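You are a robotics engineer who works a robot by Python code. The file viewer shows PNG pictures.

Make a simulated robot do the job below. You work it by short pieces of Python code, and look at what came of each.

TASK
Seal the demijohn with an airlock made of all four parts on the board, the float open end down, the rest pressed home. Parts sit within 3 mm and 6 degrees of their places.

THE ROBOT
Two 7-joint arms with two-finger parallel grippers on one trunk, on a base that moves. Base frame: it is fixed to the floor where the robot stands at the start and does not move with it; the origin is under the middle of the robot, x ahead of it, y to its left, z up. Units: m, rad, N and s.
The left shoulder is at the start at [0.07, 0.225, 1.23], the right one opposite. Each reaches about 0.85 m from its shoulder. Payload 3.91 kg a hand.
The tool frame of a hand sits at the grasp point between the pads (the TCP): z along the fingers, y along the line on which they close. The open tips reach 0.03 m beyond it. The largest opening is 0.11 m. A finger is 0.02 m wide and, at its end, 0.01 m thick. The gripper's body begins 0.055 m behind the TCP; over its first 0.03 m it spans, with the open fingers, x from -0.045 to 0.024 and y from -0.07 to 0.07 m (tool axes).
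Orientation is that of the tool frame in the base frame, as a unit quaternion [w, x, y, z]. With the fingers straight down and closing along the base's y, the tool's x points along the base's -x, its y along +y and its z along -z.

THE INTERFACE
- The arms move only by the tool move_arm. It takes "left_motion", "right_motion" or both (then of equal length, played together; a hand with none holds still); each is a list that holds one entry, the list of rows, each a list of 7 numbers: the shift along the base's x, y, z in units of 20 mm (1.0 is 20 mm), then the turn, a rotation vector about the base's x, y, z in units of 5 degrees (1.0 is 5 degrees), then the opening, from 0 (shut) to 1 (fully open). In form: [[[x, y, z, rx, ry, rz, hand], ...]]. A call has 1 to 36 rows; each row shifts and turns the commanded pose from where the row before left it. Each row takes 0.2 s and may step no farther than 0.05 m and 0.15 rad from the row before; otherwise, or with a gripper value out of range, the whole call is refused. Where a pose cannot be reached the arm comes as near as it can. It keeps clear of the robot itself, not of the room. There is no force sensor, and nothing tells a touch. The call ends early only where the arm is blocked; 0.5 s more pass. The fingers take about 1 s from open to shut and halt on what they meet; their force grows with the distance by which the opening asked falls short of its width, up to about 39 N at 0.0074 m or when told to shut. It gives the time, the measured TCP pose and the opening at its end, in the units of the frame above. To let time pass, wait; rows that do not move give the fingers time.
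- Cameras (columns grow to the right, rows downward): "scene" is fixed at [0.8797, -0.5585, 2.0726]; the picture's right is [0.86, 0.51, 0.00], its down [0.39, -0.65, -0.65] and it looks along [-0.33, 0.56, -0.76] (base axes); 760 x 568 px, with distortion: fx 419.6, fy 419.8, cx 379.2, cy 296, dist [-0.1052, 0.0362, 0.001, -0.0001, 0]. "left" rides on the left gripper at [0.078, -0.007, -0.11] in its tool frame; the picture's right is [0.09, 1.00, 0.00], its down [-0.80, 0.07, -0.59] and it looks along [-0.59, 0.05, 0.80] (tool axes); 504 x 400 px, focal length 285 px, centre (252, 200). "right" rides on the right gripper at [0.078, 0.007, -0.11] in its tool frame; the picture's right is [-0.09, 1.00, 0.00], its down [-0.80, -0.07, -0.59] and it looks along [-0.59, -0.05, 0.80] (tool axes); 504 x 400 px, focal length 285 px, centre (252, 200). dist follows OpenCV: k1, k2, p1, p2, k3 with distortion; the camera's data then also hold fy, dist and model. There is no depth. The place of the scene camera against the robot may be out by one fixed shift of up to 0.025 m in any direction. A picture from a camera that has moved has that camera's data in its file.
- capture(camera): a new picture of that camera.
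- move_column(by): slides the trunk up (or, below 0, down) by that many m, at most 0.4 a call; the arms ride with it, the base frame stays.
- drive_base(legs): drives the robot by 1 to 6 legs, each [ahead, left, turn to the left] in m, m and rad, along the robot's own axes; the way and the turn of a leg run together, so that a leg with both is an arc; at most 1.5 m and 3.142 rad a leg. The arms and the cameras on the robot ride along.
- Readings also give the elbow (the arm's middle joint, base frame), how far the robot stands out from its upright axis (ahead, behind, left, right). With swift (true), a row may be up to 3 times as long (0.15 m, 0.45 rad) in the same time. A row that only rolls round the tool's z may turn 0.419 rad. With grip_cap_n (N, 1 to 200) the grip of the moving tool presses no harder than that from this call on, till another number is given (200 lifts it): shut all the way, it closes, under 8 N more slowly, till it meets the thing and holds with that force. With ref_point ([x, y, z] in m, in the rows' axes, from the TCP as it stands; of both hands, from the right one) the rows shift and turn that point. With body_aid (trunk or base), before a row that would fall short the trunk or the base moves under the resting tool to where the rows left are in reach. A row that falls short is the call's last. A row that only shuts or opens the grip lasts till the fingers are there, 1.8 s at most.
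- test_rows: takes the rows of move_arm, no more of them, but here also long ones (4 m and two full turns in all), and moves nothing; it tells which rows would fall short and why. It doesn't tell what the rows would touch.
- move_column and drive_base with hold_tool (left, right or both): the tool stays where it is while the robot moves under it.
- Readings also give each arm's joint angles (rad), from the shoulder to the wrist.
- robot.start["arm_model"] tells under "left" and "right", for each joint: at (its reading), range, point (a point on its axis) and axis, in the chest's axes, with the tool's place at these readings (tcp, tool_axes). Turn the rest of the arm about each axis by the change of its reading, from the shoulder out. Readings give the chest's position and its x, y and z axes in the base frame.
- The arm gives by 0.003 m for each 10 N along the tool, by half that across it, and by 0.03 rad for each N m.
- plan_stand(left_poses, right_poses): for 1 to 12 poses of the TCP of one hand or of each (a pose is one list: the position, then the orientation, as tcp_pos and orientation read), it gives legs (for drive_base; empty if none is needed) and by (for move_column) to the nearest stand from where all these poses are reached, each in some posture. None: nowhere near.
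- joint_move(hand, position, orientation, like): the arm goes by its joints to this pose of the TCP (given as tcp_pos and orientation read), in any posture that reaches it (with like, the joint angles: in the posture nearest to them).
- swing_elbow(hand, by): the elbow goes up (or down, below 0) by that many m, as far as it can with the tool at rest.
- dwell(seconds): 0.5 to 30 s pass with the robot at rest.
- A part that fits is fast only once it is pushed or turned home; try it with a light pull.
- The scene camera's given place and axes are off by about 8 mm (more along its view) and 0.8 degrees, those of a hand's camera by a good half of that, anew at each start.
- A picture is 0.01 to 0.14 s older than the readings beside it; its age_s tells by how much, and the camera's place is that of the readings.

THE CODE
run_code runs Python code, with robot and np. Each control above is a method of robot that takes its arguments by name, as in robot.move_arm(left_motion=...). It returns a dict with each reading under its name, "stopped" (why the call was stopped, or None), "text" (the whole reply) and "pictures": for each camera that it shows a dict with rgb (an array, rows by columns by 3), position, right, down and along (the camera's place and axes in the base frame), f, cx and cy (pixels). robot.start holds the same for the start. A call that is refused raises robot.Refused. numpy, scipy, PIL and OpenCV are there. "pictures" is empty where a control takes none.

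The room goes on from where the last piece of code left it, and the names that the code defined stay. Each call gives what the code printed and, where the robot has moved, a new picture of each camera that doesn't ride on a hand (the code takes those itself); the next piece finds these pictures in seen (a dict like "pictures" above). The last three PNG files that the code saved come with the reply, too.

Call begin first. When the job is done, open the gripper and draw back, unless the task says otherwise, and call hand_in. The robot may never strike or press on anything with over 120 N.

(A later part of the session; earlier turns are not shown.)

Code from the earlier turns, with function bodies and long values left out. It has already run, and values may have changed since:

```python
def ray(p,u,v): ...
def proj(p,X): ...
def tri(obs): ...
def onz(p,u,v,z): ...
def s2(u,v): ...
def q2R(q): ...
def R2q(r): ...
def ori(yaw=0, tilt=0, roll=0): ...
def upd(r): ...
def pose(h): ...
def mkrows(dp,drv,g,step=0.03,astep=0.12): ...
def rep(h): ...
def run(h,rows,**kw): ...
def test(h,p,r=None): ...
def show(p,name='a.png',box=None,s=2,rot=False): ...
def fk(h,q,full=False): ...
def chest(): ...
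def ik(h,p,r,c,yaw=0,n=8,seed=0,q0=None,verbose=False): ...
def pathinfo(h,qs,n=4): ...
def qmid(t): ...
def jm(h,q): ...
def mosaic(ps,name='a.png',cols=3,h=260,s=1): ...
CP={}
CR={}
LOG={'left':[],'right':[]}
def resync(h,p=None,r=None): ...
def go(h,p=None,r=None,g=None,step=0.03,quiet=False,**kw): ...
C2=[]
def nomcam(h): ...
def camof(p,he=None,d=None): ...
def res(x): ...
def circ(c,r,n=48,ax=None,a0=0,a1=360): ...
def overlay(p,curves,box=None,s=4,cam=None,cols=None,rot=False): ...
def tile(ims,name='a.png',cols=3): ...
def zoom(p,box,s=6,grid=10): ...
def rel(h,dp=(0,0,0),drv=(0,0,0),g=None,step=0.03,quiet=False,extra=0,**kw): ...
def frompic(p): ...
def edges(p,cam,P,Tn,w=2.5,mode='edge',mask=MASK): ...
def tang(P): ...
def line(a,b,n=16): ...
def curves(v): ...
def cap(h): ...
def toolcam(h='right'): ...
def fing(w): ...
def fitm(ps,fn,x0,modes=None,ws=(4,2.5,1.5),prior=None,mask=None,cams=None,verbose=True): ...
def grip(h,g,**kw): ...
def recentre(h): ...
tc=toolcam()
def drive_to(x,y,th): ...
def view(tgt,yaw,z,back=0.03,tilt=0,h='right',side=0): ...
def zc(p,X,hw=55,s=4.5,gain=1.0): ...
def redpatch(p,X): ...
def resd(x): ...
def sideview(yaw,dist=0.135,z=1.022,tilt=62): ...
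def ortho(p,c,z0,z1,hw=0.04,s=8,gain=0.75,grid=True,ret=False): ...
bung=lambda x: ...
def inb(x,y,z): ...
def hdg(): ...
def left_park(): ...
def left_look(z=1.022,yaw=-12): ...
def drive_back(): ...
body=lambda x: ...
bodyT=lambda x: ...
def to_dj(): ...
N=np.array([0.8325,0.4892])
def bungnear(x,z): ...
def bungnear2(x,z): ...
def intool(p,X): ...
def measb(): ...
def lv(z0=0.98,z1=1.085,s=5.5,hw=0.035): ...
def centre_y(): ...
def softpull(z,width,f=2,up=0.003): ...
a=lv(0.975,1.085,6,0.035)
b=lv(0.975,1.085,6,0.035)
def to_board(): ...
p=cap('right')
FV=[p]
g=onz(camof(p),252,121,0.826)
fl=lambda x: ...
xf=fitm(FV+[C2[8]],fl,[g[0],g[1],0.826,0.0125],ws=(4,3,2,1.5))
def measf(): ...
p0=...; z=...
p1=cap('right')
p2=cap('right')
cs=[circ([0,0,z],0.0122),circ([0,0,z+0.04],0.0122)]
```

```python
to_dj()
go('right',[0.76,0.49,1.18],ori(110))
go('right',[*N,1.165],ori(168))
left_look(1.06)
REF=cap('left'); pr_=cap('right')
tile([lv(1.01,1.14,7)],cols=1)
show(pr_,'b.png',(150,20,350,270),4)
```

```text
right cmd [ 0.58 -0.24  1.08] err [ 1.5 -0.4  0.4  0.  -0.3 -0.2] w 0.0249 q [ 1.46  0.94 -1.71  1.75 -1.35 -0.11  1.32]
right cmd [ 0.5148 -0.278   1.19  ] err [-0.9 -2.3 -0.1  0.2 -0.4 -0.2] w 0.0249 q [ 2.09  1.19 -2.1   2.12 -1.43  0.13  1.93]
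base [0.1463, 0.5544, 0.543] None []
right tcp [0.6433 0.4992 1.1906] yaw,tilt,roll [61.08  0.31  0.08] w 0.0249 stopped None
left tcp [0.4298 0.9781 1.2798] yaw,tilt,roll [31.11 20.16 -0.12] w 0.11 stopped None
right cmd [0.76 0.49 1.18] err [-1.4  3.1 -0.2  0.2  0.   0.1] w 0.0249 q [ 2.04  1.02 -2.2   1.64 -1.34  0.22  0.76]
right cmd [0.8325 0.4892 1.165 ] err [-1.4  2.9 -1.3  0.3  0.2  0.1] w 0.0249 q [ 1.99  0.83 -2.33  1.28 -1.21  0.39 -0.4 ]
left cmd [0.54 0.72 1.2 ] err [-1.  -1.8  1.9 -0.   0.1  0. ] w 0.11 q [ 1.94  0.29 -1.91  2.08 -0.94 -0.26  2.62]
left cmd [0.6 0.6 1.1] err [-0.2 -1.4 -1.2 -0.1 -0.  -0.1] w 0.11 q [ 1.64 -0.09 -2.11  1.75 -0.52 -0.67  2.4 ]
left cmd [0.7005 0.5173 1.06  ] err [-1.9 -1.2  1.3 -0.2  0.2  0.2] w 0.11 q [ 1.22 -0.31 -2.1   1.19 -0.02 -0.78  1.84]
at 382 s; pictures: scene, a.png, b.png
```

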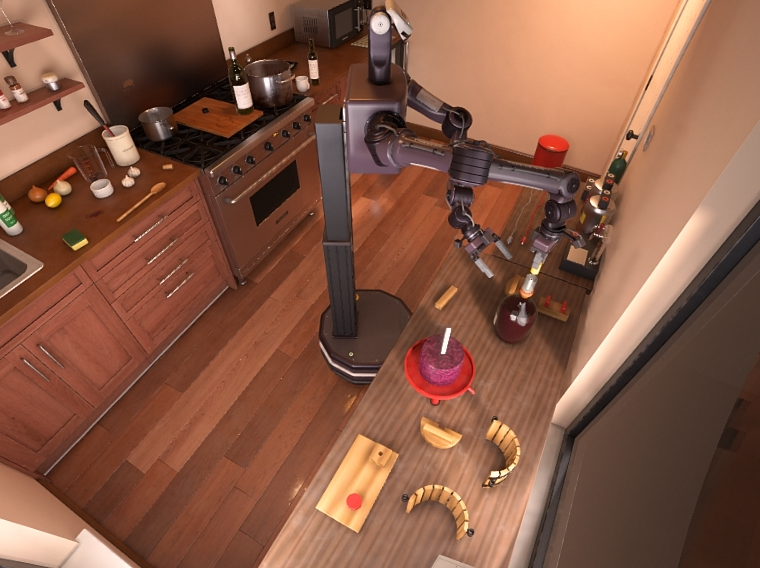

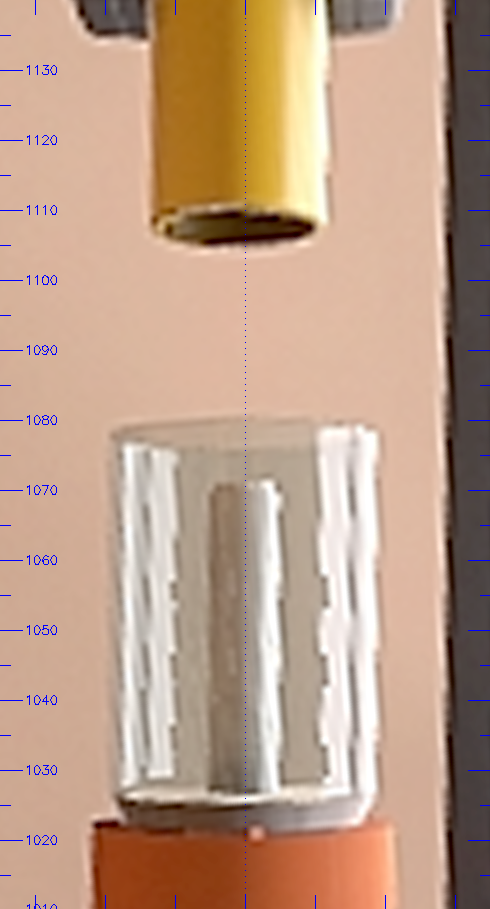

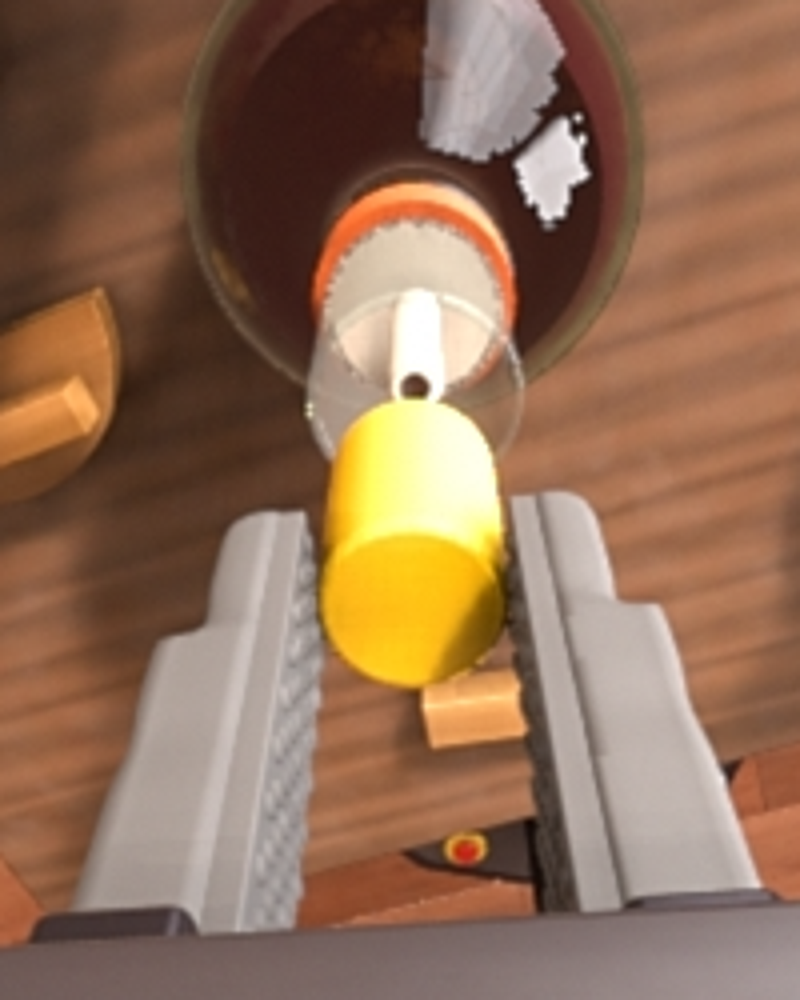

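```python
def centre(tol=0.0006,n=4,off=(0,0)):
    for i in range(n):
        p,x,zz=measb(); e=x-np.array(off)
        if np.linalg.norm(e)<tol: break
        d=p['cr'].apply([*e,0]); d[2]=0; rel('right',d*0.7,quiet=True)
    return p,x,zz
recentre('right')
go('right',[*N,1.142],step=0.005)
p,x,zz=centre(); ims=[lv(1.01,1.125,6)]; ims2=[overlay(p,bungnear2(x,zz),(190,60,320,230),4,cam=tc)]
for z in (1.122,1.110):
    rel('right',[0,0,z-CP['right'][2]],step=0.003); p,x,zz=measb()
    ims.append(lv(1.01,1.125,6)); ims2.append(overlay(p,bungnear2(x,zz),(190,60,320,230),4,cam=tc))
tile(ims); tile(ims2,'b.png')
```

```text
offset [-1.4   3.   -0.75  0.21  0.12  0.09]
right cmd [0.8325 0.4892 1.142 ] err [ 0.   0.   0.6  0.2  0.1 -0.1] w 0.0249 q [ 1.9   0.85 -2.25  1.26 -1.22  0.33 -0.42]
fit [-0.0002 -0.0007] n 51 med 0.23
guess [0.0001 0.0001 0.1237]
fit [-0.0008 -0.0005] n 51 med 0.19
guess [-0.0002  0.0001  0.1246]
fit [-0.0001 -0.0001] n 50 med 0.22
guess [0.0003 0.0005 0.1243]
right cmd [0.832  0.4902 1.122 ] err [ 0.9 -0.4 -0.2  0.2  0.2 -0.1] w 0.0249 q [ 1.85  0.84 -2.25  1.25 -1.18  0.32 -0.41]
fit [0.     0.0001] n 51 med 0.2
guess [0.0003 0.0008 0.103 ]
right cmd [0.832  0.4902 1.11  ] err [ 2.3 -0.5  0.   0.2  0.2 -0.1] w 0.0249 q [ 1.81  0.84 -2.21  1.23 -1.18  0.3  -0.43]
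fit [-0.0008  0.0006] n 51 med 0.19
guess [-0.0007  0.0003  0.0912]
at 388 s; pictures: scene, a.png, b.png
```

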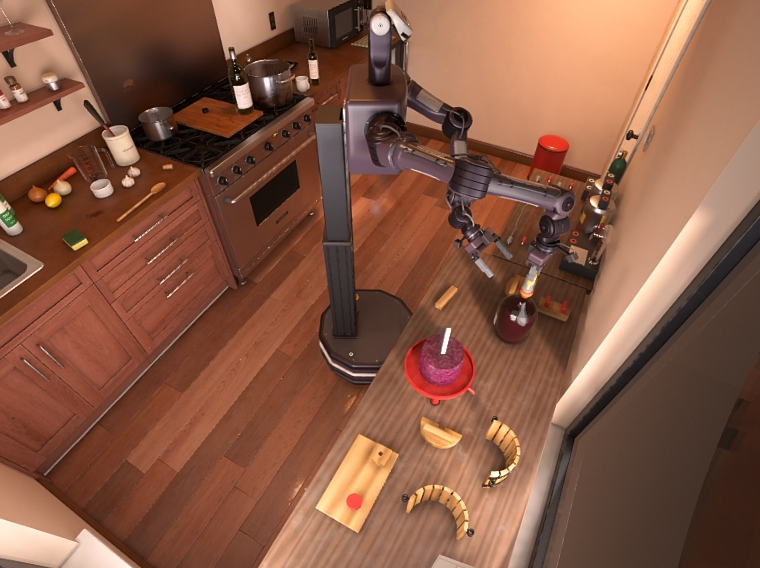

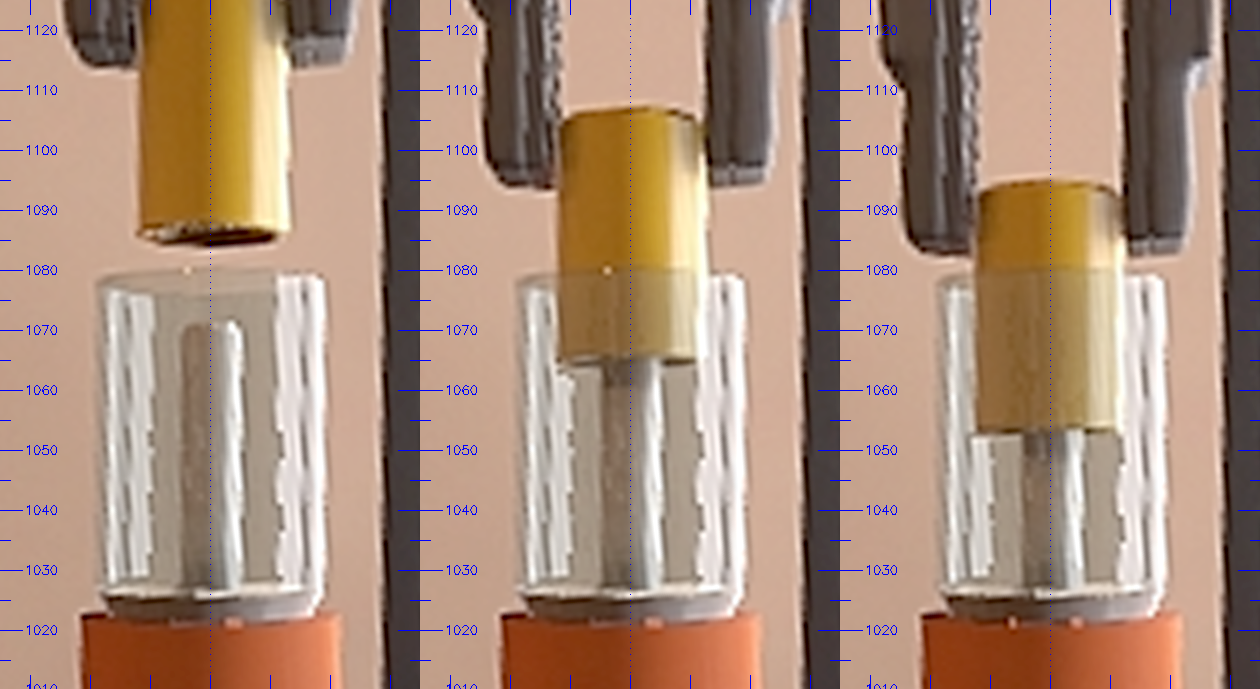

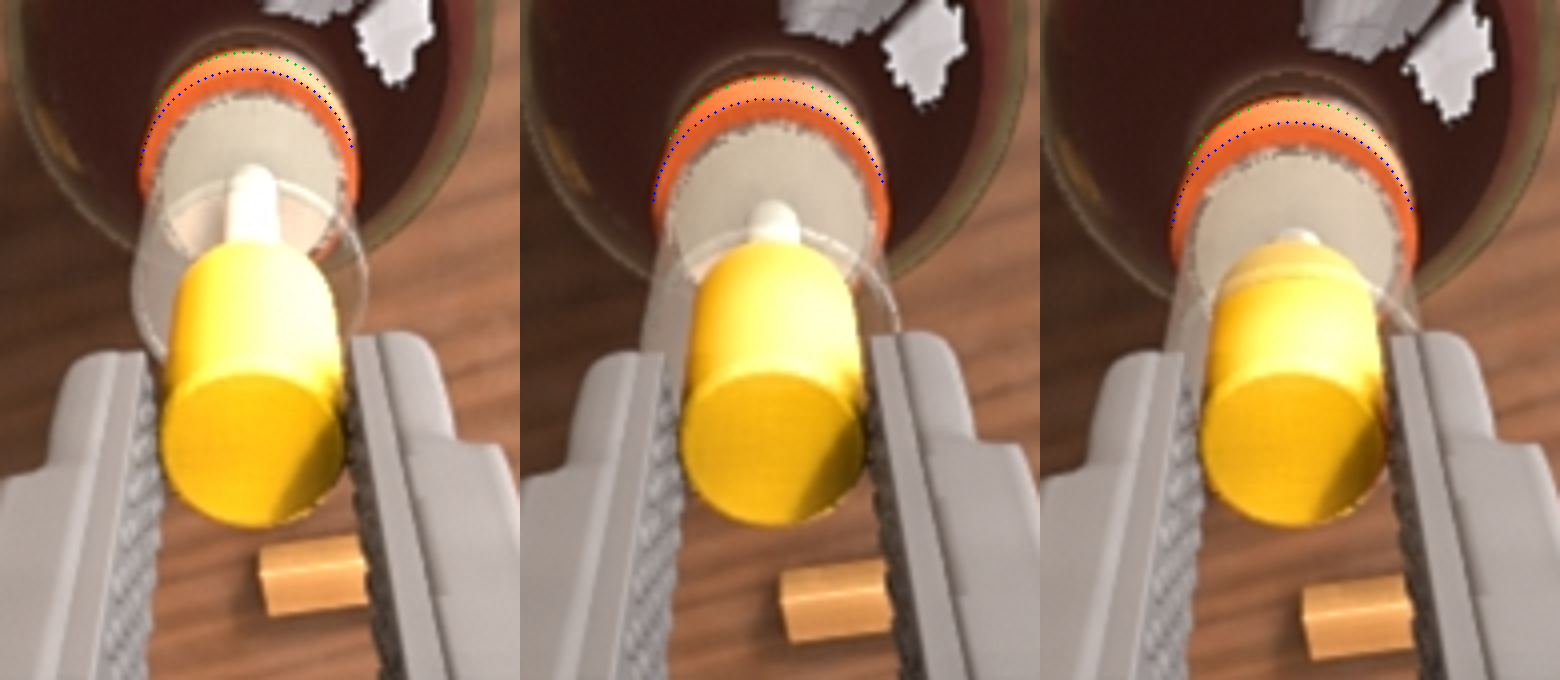

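```python
rel('right',[0,0,-0.004],step=0.002)
p,x,zz=centre(0.0005); ims=[lv(1.01,1.105,7)]
grip('right',0.30); rel('right',extra=3); ims.append(lv(1.01,1.105,7))
grip('right',0.6,grip_cap_n=200)
rel('right',[0,0,0.03],step=0.01); ims.append(lv(1.01,1.105,7))
p=cap('right'); show(p,'b.png',(170,60,340,230),5)
tile(ims)
```

```text
right cmd [0.832  0.4902 1.106 ] err [ 0.2 -0.4  0.8  0.2  0.2 -0.1] w 0.0249 q [ 1.8   0.84 -2.21  1.23 -1.17  0.3  -0.43]
fit [-0.0005  0.0001] n 52 med 0.19
guess [-0.      0.0011  0.0878]
width 0.0325 
right cmd [0.832  0.4902 1.106 ] err [ 2.1 -0.8 -0.5  0.2  0.2 -0.1] w 0.0325 q [ 1.8   0.84 -2.21  1.22 -1.17  0.3  -0.43]
width 0.0656 
right cmd [0.832  0.4902 1.136 ] err [ 1.  -1.3  0.2  0.2  0.2 -0.3] w 0.0656 q [ 1.86  0.86 -2.2   1.24 -1.24  0.31 -0.44]
at 392 s; pictures: scene, b.png, a.png
```

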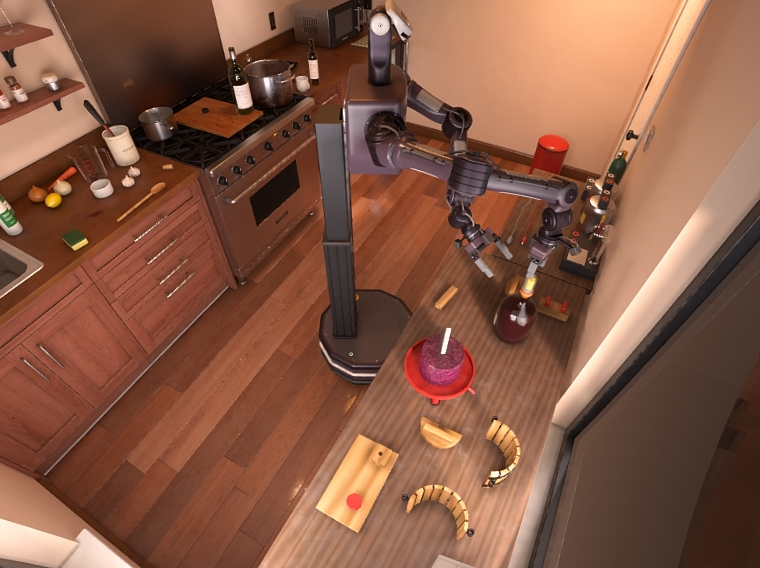

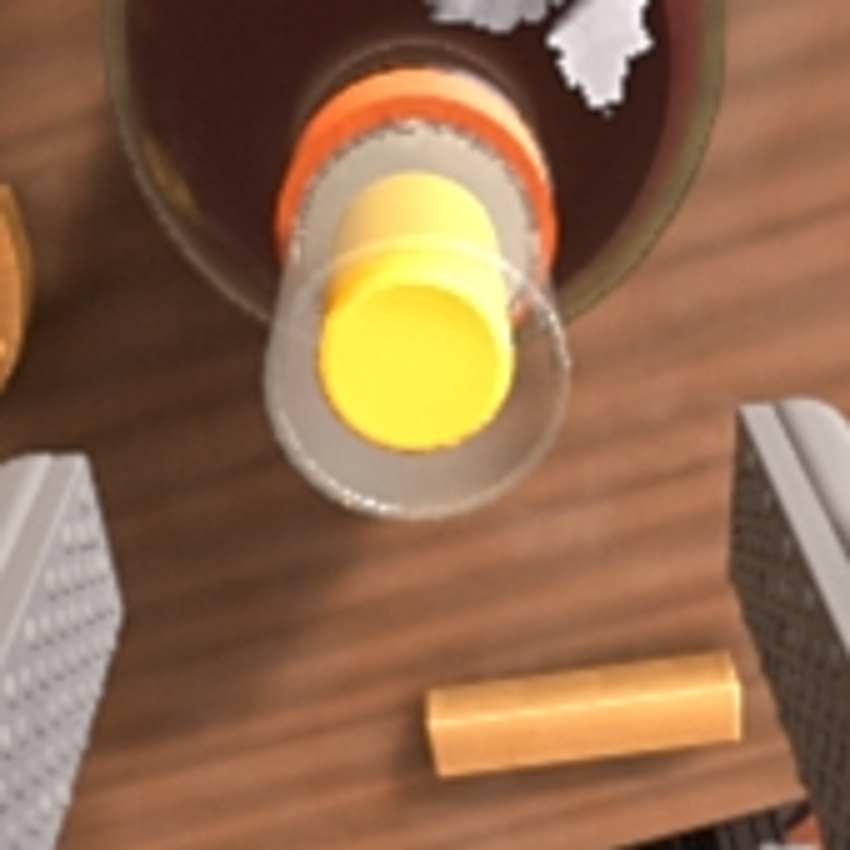

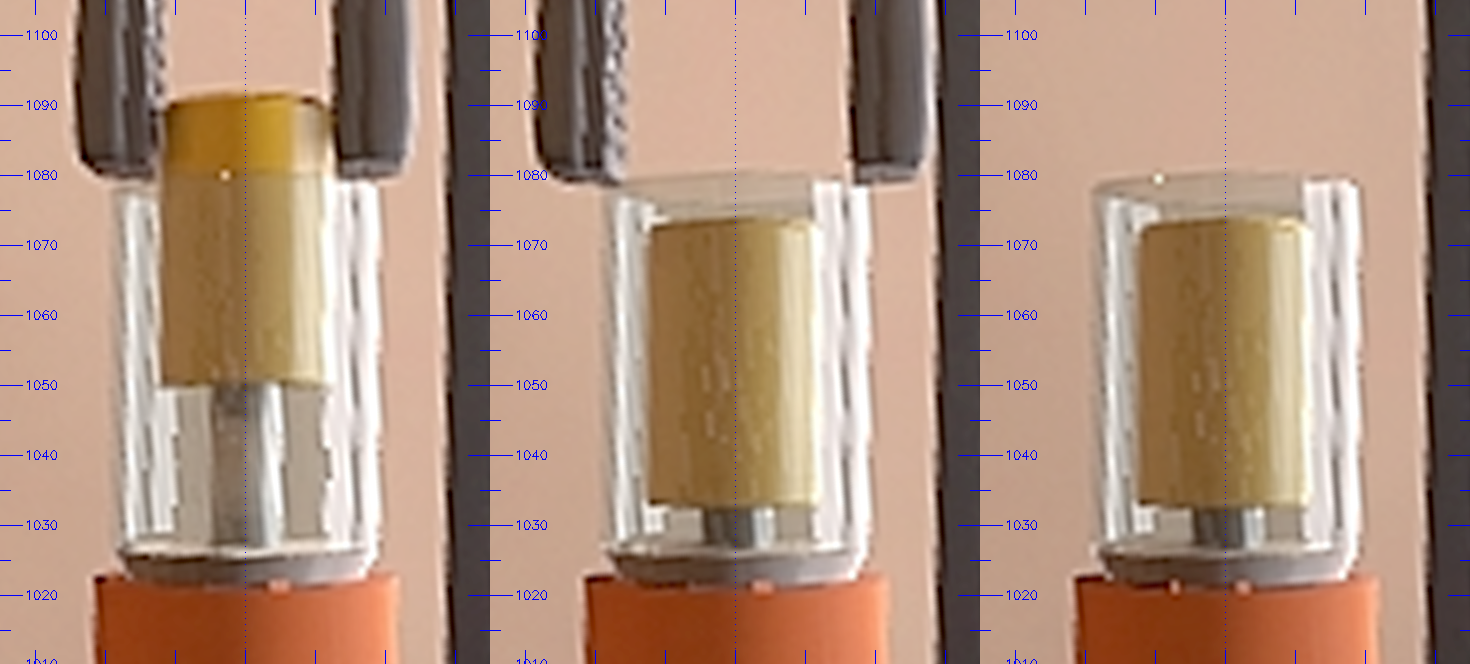

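```python
to_board()
go('right',[0.62,-0.30,1.05],ori(30))
go('right',[0.665,-0.3196,0.90],ori(0))
recentre('right')
go('right',[0.665,-0.3196,0.85],step=0.015)
CAPXY=[0.665,-0.3196,0.7985]
def capm(x,z): return [circ([x[0],x[1],z],0.0213,48),circ([x[0],x[1],z+0.0115],0.0215,24,a0=-55,a1=55)]
def measc():
    p=cap('right'); g=intool(p,CAPXY)
    x=fitm([p],lambda x:capm(x,g[2]),g[:2],cams=[tc],ws=(3,2,1.5)); print('guess',g); return p,x,g[2]
p,x,z=measc()
tile([overlay(p,capm(x,z),(150,60,350,230),5,cam=tc)],cols=1)
```

```text
right cmd [0.8325 0.4892 1.17  ] err [ 2.9 -0.4 -0.7 -0.   0.  -0.4] w 0.0656 q [ 1.87  0.88 -2.09  1.24 -1.36  0.27  1.4 ]
left cmd [0.6  0.62 1.1 ] err [-0.8  0.4 -1.2 -0.2 -0.1  0.2] w 0.11 q [ 1.31  0.19 -1.82  1.79 -0.54 -0.72  1.86]
left cmd [0.54 0.72 1.2 ] err [-2.3 -1.5 -0.9 -0.2 -0.4  0.1] w 0.11 q [ 1.55  0.37 -1.56  2.05 -1.26 -0.45  2.46]
left cmd [0.4265 0.9805 1.28  ] err [-0.6  1.8  0.6 -0.1 -0.1  0.1] w 0.11 q [ 2.29  1.   -2.04  2.2  -1.33  0.06  2.74]
right cmd [0.6438 0.5043 1.19  ] err [-0.2 -0.4  1.2 -0.4  0.3 -0.3] w 0.0656 q [ 2.09  1.17 -2.11  2.1  -1.43  0.14  1.94]
base [0.1259, 0.0419, -0.003] None []
right tcp [ 0.5194 -0.2648  1.1906] yaw,tilt,roll [29.55 -0.44  0.12] w 0.0656 stopped None
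left tcp [0.5815 0.2574 1.2808] yaw,tilt,roll [-0.14 19.92  0.14] w 0.11 stopped None
right cmd [ 0.62 -0.3   1.05] err [-1.   1.7 -1.7 -0.   0.   0. ] w 0.0656 q [ 1.7   0.89 -2.18  1.53 -1.06  0.1   1.68]
right cmd [ 0.665  -0.3196  0.9   ] err [ 0.3  0.4 -1.2 -0.   0.2 -0.1] w 0.0656 q [ 1.23  0.57 -2.07  0.83 -0.86  0.21  1.97]
offset [-0.35  1.05 -1.45 -0.    0.11 -0.05]
right cmd [ 0.665  -0.3196  0.85  ] err [ 1.6 -1.3  1.5 -0.1  0.   0.2] w 0.0656 q [ 1.11  0.41 -2.14  0.54 -0.76  0.34  1.97]
fit [0.0016 0.0011] n 64 med 0.26
guess [0.0015 0.0019 0.0536]
at 417 s; pictures: scene, a.png
```

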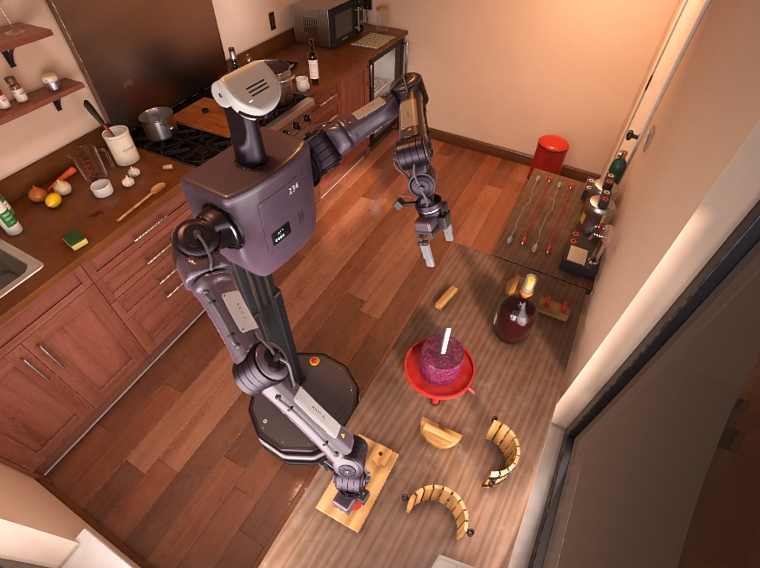

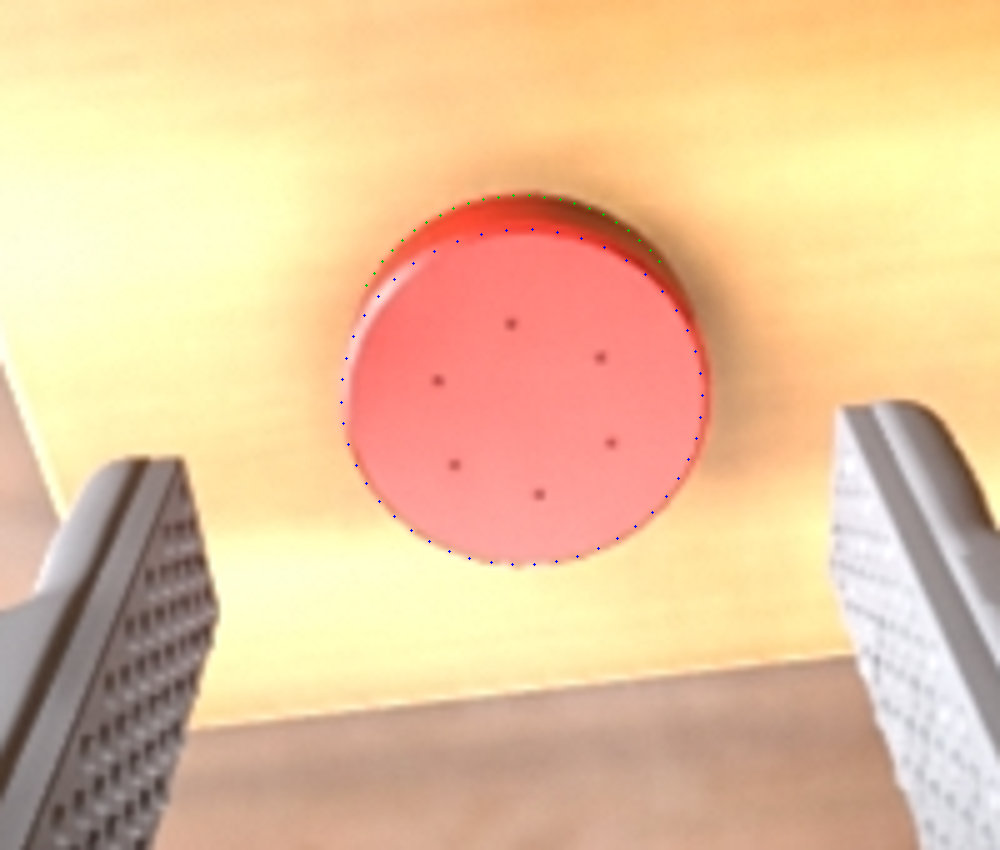

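```python
rel('right',[0,0,0.05])
r=upd(robot.move_column(by=-0.05)); resync('right',None,CR['right']); resync('left'); rep('right')
go('right',[0.665,-0.3196,0.835],ori(0),step=0.01)
p,x,z=measc(); print(p['cp'])
rel('right',[0,0,0.8195-p['cp'][2]],step=0.004)
for i in range(4):
    p0,x,z=measc()
    if np.linalg.norm(x)<0.0006: break
    d=p0['cr'].apply([*x,0]); d[2]=0; rel('right',d*0.7)
print(p0['cp'])
grip('right',0.0,grip_cap_n=7); grip('right',0.0,grip_cap_n=30)
p1=cap('right')
rel('right',[0,0,0.02],step=0.005); rel('right',[0,0,0.06])
p2=cap('right')
hc=fitm([p2],lambda x:capm(x,z),[0,0],cams=[tc]); zc_=z
tile([overlay(p,capm([0,0],z),(190,100,320,230),4,cam=tc) for p in (p0,p1,p2)])
```

```text
right cmd [ 0.665  -0.3196  0.9   ] err [ 1.8 -1.9  1.6 -0.1 -0.1  0.2] w 0.0656 q [ 1.24  0.58 -2.08  0.83 -0.86  0.21  1.97]
right tcp [ 0.6651 -0.322   0.8519] yaw,tilt,roll [ 0.   -0.11  0.  ] w 0.0656 stopped None
right cmd [ 0.665  -0.3196  0.835 ] err [ 2.  -0.3  0.1  0.   0.1  0.1] w 0.0656 q [ 1.2   0.52 -2.11  0.75 -0.82  0.25  1.99]
fit [ 0.0015 -0.0009] n 65 med 0.44
guess [ 0.0026 -0.0004  0.0373]
[ 0.6676 -0.3192  0.8358]
right cmd [ 0.665  -0.3196  0.8187] err [ 1.3  0.2 -1.7  0.   0.1  0.1] w 0.0655 q [ 1.15  0.47 -2.12  0.64 -0.8   0.29  1.97]
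fit [0.0021 0.0002] n 63 med 0.33
guess [0.0017 0.0005 0.0193]
right cmd [ 0.6635 -0.3195  0.8187] err [ 2.3  0.6 -1.7  0.   0.1 -0. ] w 0.0655 q [ 1.15  0.47 -2.11  0.66 -0.8   0.28  1.97]
fit [ 0.0016 -0.0003] n 58 med 0.33
guess [ 0.0012 -0.0003  0.0195]
right cmd [ 0.6624 -0.3196  0.8187] err [ 2.5 -0.7 -1.2  0.   0.   0.1] w 0.0656 q [ 1.16  0.48 -2.11  0.67 -0.8   0.27  1.97]
fit [0.0002 0.0003] n 60 med 0.34
guess [-0.0001  0.001   0.02  ]
[ 0.6649 -0.3206  0.8185]
width 0.0434 
width 0.0429 
right cmd [ 0.6624 -0.3196  0.8387] err [ 0.7 -0.8 -2.2  0.   0.1  0.1] w 0.0429 q [ 1.21  0.54 -2.09  0.78 -0.83  0.23  1.97]
right cmd [ 0.6624 -0.3196  0.8987] err [ 2.9  1.5 -1.1 -0.1 -0.1  0.1] w 0.0429 q [ 1.37  0.68 -2.09  1.04 -0.92  0.17  2.02]
fit [-0.      0.0001] n 56 med 0.29
at 429 s; pictures: scene, a.png
```

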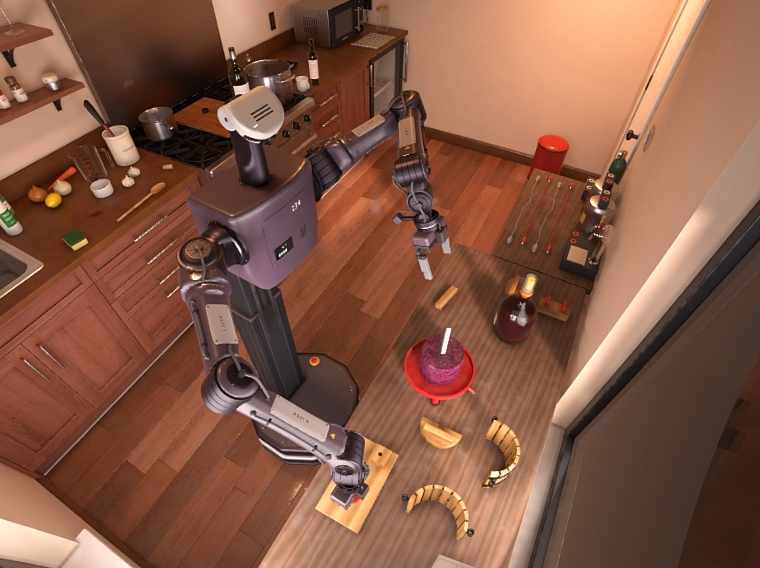

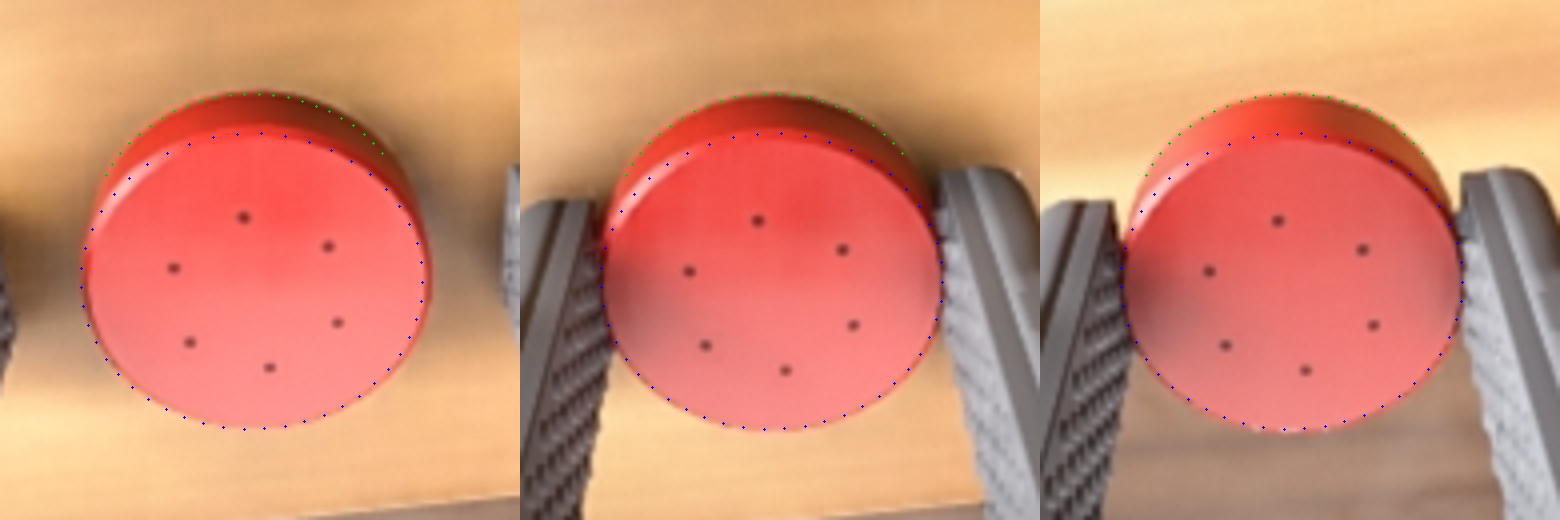

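```python
r=upd(robot.move_column(by=0.05)); resync('right',None,CR['right']); resync('left')
to_dj()
go('right',[0.76,0.49,1.17],ori(110))
go('right',[*N,1.14],ori(168))
left_look(1.075)
recentre('right')
go('right',[*N,1.122],ori(168),step=0.005)
REF=cap('left'); p,x,zz=centre()
tile([lv(0.98,1.125,7)],cols=1)
tile([overlay(p,bungnear2(x,zz)+capm([0,0],zc_)+[circ([x[0],x[1],zz-0.0555],0.0183)],(180,50,330,230),5,cam=tc)],'b.png',1)
```

```text
right cmd [ 0.58 -0.24  1.08] err [-1.1  2.3 -0.4  0.2 -0.1  0.4] w 0.0429 q [ 1.78  0.91 -2.17  1.8  -1.11  0.03  1.37]
right cmd [ 0.525  -0.2593  1.19  ] err [ 0.4  1.3  2.9 -0.  -0.4  0.4] w 0.0429 q [ 2.08  1.15 -2.11  2.09 -1.41  0.13  1.94]
base [0.1397, 0.5614, 0.536] None []
right tcp [0.6367 0.5167 1.1922] yaw,tilt,roll [61.34  0.24 -0.27] w 0.0429 stopped None
left tcp [0.4154 0.9904 1.2802] yaw,tilt,roll [30.96 19.87  0.12] w 0.11 stopped None
right cmd [0.76 0.49 1.17] err [-1.4  0.3 -0.2  0.2 -0.1 -0. ] w 0.0429 q [ 2.01  1.03 -2.22  1.6  -1.3   0.21  0.72]
right cmd [0.8325 0.4892 1.14  ] err [ 0.   1.2  0.5 -0.2 -0.1  0.2] w 0.0429 q [ 1.88  0.83 -2.28  1.21 -1.18  0.35 -0.45]
left cmd [0.54 0.72 1.2 ] err [ 2.2 -0.7 -1.3  0.  -0.2  0.2] w 0.11 q [ 1.94  0.24 -1.94  2.04 -0.91 -0.27  2.62]
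left cmd [0.6 0.6 1.1] err [ 2.1  0.6  0.2 -0.1  0.2 -0.1] w 0.11 q [ 1.66 -0.14 -2.11  1.7  -0.54 -0.64  2.44]
left cmd [0.7005 0.5173 1.075 ] err [ 1.4  1.6 -0.6 -0.2 -0.1 -0. ] w 0.11 q [ 1.22 -0.33 -2.06  1.15 -0.05 -0.76  1.82]
offset [-0.7   0.75  0.15 -0.03 -0.11  0.07]
right cmd [0.8325 0.4892 1.122 ] err [ 1.1  1.   0.1  0.   0.2 -0.1] w 0.0429 q [ 1.85  0.83 -2.26  1.2  -1.18  0.35 -0.45]
fit [-0.0001  0.0014] n 51 med 0.18
guess [-0.0005  0.0019  0.1032]
fit [0.0001 0.0004] n 53 med 0.2
guess [0.0003 0.0003 0.1031]
at 453 s; pictures: scene, a.png, b.png
```

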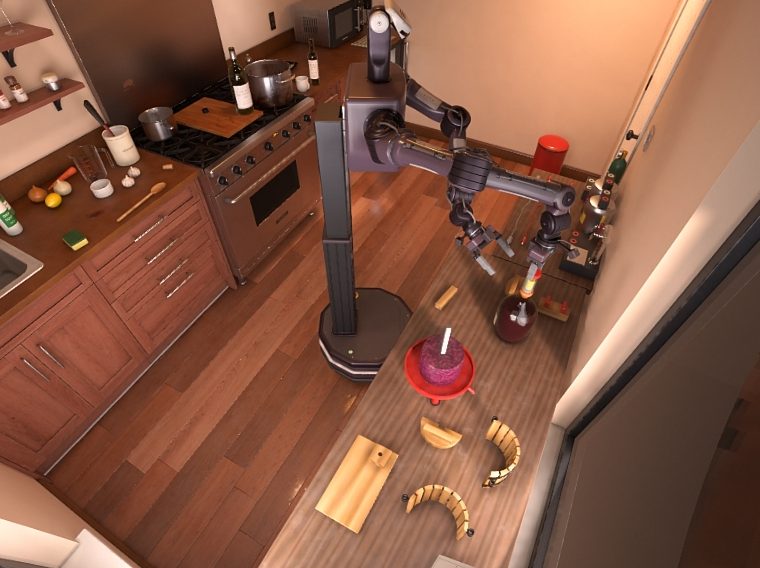

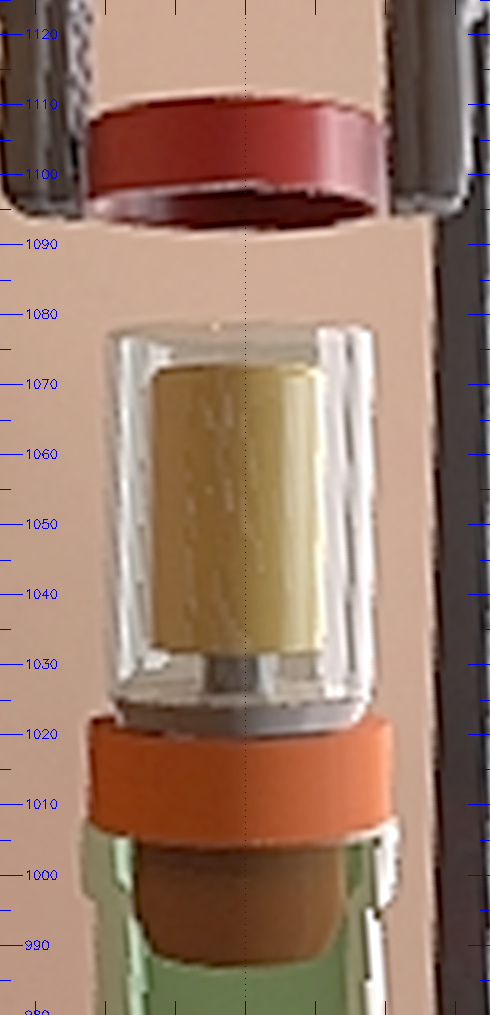

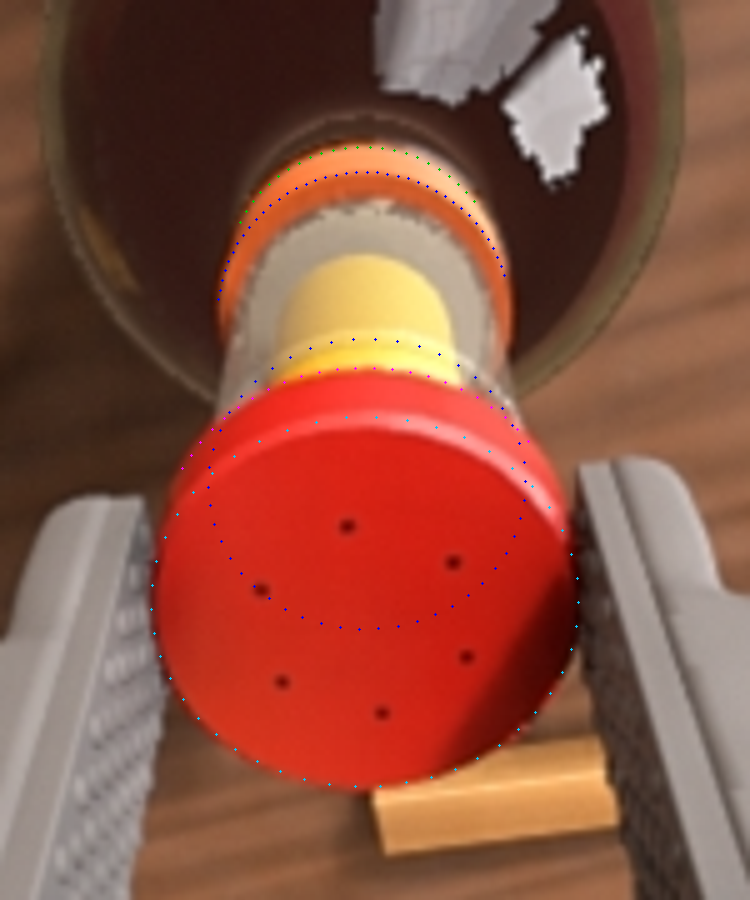

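```python
go('right',[CP['right'][0],CP['right'][1],1.122],ori(78))
rel('right',[0,0,-0.013],step=0.003)
p,x,zz=centre(0.0005)
tile([lv(1.04,1.11,12,0.03)],cols=1)
tile([overlay(p,bungnear2(x,zz)+capm([0,0],zc_)+[circ([x[0],x[1],zz-0.055],0.0183)],(180,50,330,230),5,cam=tc)],'b.png',1)
```

```text
right cmd [0.8322 0.4883 1.122 ] err [ 0.5  0.4  0.6  0.   0.2 -0.1] w 0.0429 q [ 1.71  0.88 -1.99  1.15 -1.32  0.21  1.03]
right cmd [0.8322 0.4883 1.109 ] err [ 1.1  1.  -0.8  0.   0.2 -0. ] w 0.0429 q [ 1.68  0.87 -1.99  1.14 -1.29  0.2   1.03]
fit [ 0.0003 -0.0003] n 53 med 0.22
guess [0.0008 0.0002 0.0905]
at 457 s; pictures: scene, a.png, b.png
```

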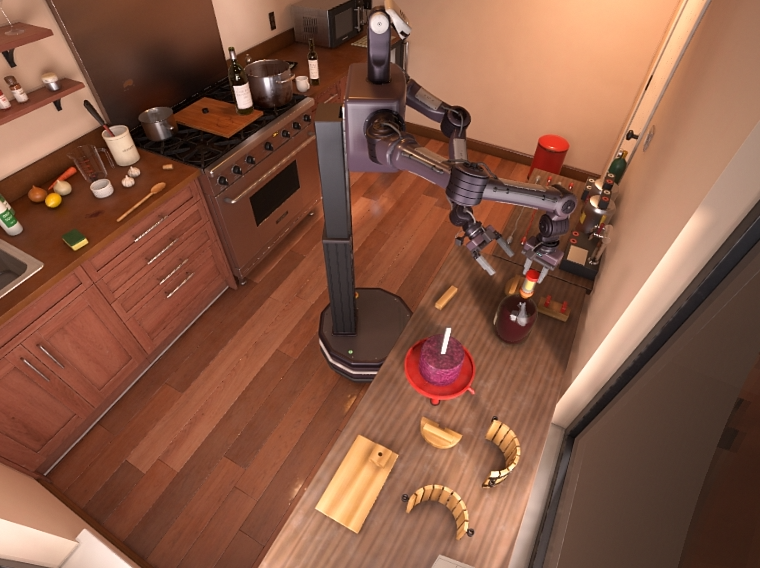

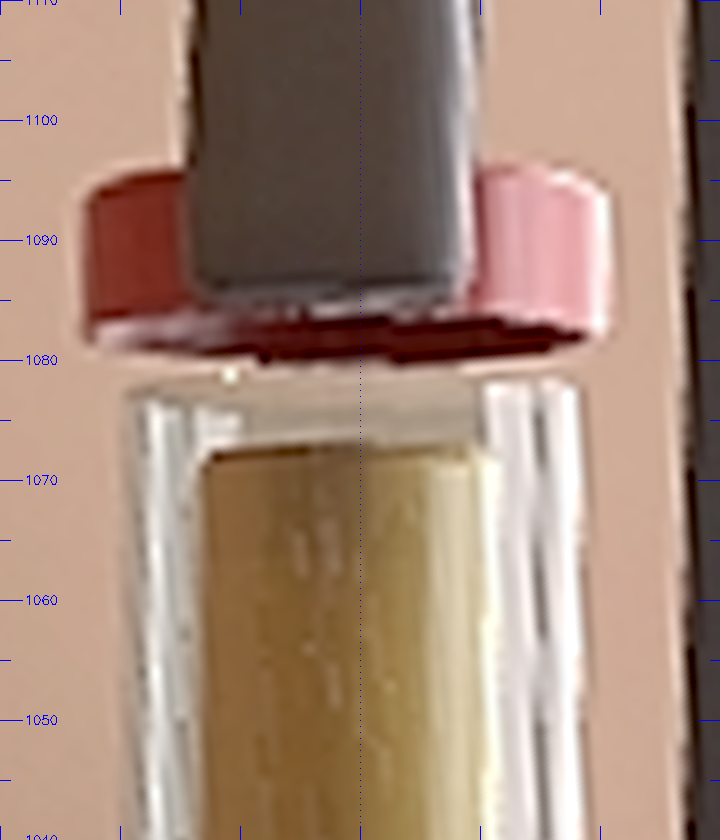

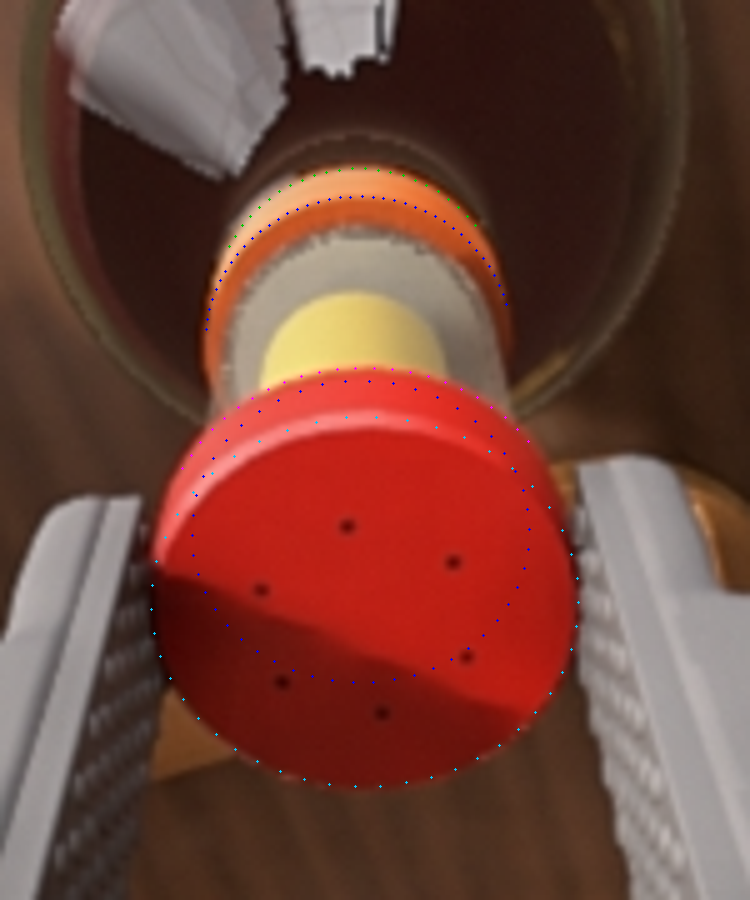

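```python
rel('right',[0.0003,-0.0005,-0.003],step=0.001)
p,x,zz=measb(); ims=[lv(0.98,1.10,6,0.03)]
for z in (1.102,1.099,1.096):
    rel('right',[0,0,z-CP['right'][2]],step=0.001,extra=1); p,x,zz=measb(); ims.append(lv(0.98,1.10,6,0.03))
    if LOG['right'][-1][2]>2.5: print('resistance'); break
tile(ims,cols=4)
tile([overlay(p,bungnear2(x,zz)+capm([0,0],zc_),(180,50,330,230),4,cam=tc)],'b.png',1)
```

```text
right cmd [0.8325 0.4878 1.106 ] err [ 1.8  1.9 -1.5  0.1  0.1 -0. ] w 0.0429 q [ 1.67  0.87 -1.99  1.13 -1.28  0.2   1.02]
fit [0.     0.0011] n 53 med 0.27
guess [0.0005 0.0017 0.0866]
right cmd [0.8325 0.4878 1.102 ] err [ 2.1  0.2  0.1  0.1  0.2 -0. ] w 0.0429 q [ 1.66  0.87 -1.99  1.13 -1.28  0.2   1.02]
fit [-0.0006  0.0009] n 52 med 0.23
guess [-0.0003  0.0021  0.0835]
right cmd [0.8325 0.4878 1.099 ] err [ 1.5  0.6  0.   0.1  0.1 -0. ] w 0.0429 q [ 1.66  0.87 -1.99  1.13 -1.27  0.2   1.02]
fit [-0.0007  0.0009] n 53 med 0.23
guess [-0.0001  0.0011  0.0805]
right cmd [0.8325 0.4878 1.096 ] err [ 0.5  0.5  0.6  0.   0.2 -0.1] w 0.0429 q [ 1.65  0.87 -1.99  1.13 -1.26  0.2   1.03]
fit [-0.0005 -0.0002] n 53 med 0.27
guess [-0.0013  0.0004  0.0768]
at 461 s; pictures: scene, a.png, b.png
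```

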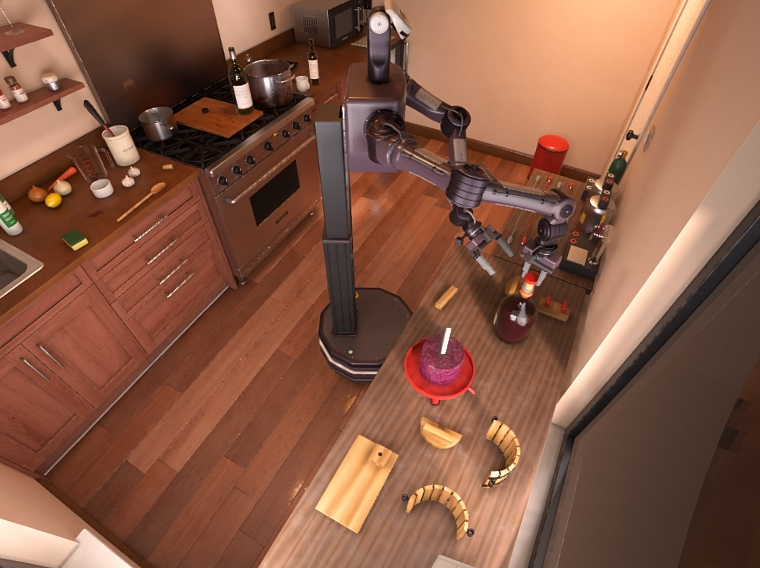

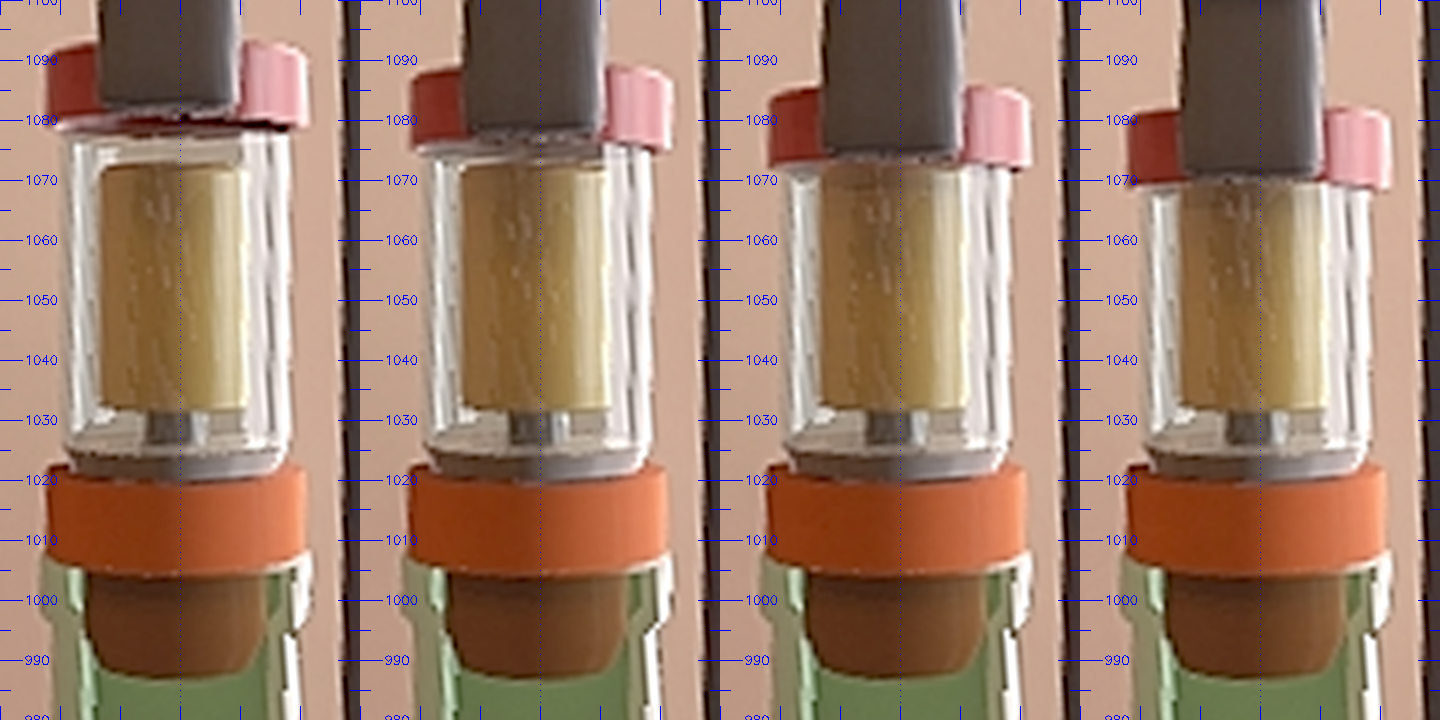

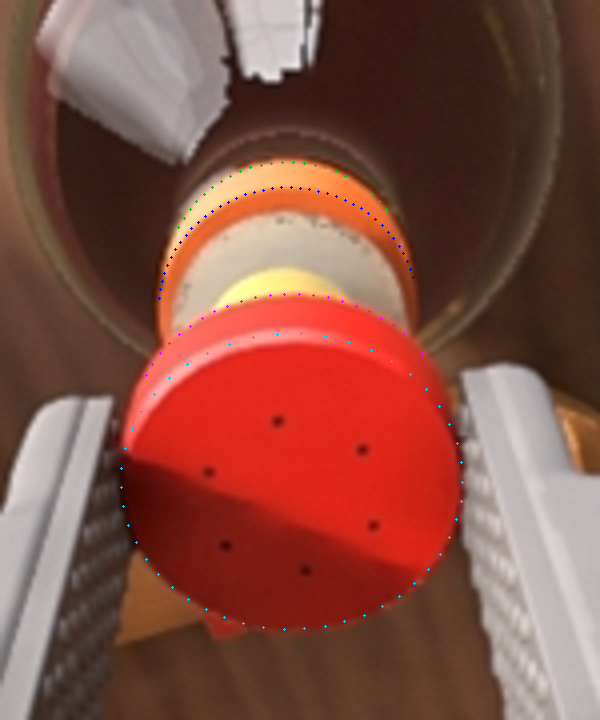

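```python
rel('right',[0.0,0.0004,0],quiet=True)
ims=[]
for z in (1.093,1.0885,1.094,1.0965):
    rel('right',[0,0,z-CP['right'][2]],step=0.001,extra=3); p,x,zz=measb(); ims.append(lv(0.98,1.10,7,0.03))
tile(ims,cols=4)
```

```text
right cmd [0.8325 0.4882 1.093 ] err [ 0.9  0.1  1.9  0.1  0.1 -0. ] w 0.0429 q [ 1.65  0.87 -1.99  1.12 -1.26  0.2   1.02]
fit [-0.0001  0.0006] n 55 med 0.22
guess [-0.0004  0.0012  0.0756]
right cmd [0.8325 0.4882 1.0885] err [ 0.9  0.3  6.4  0.1 -0.1 -0.1] w 0.0429 q [ 1.64  0.86 -1.99  1.11 -1.26  0.2   1.02]
fit [0.     0.0006] n 55 med 0.25
guess [0.0005 0.001  0.0758]
right cmd [0.8325 0.4882 1.094 ] err [ 0.9  0.4  1.   0.1  0.2 -0. ] w 0.0429 q [ 1.64  0.86 -1.98  1.12 -1.26  0.2   1.02]
fit [-0.0001 -0.    ] n 56 med 0.22
guess [-0.0001  0.0009  0.0763]
right cmd [0.8325 0.4882 1.0965] err [ 1.6  1.  -1.6  0.1  0.2 -0. ] w 0.0429 q [ 1.65  0.87 -1.98  1.12 -1.27  0.2   1.02]
fit [-0.0001  0.0001] n 54 med 0.33
guess [-0.0001  0.0015  0.0763]
at 468 s; pictures: scene, a.png
```

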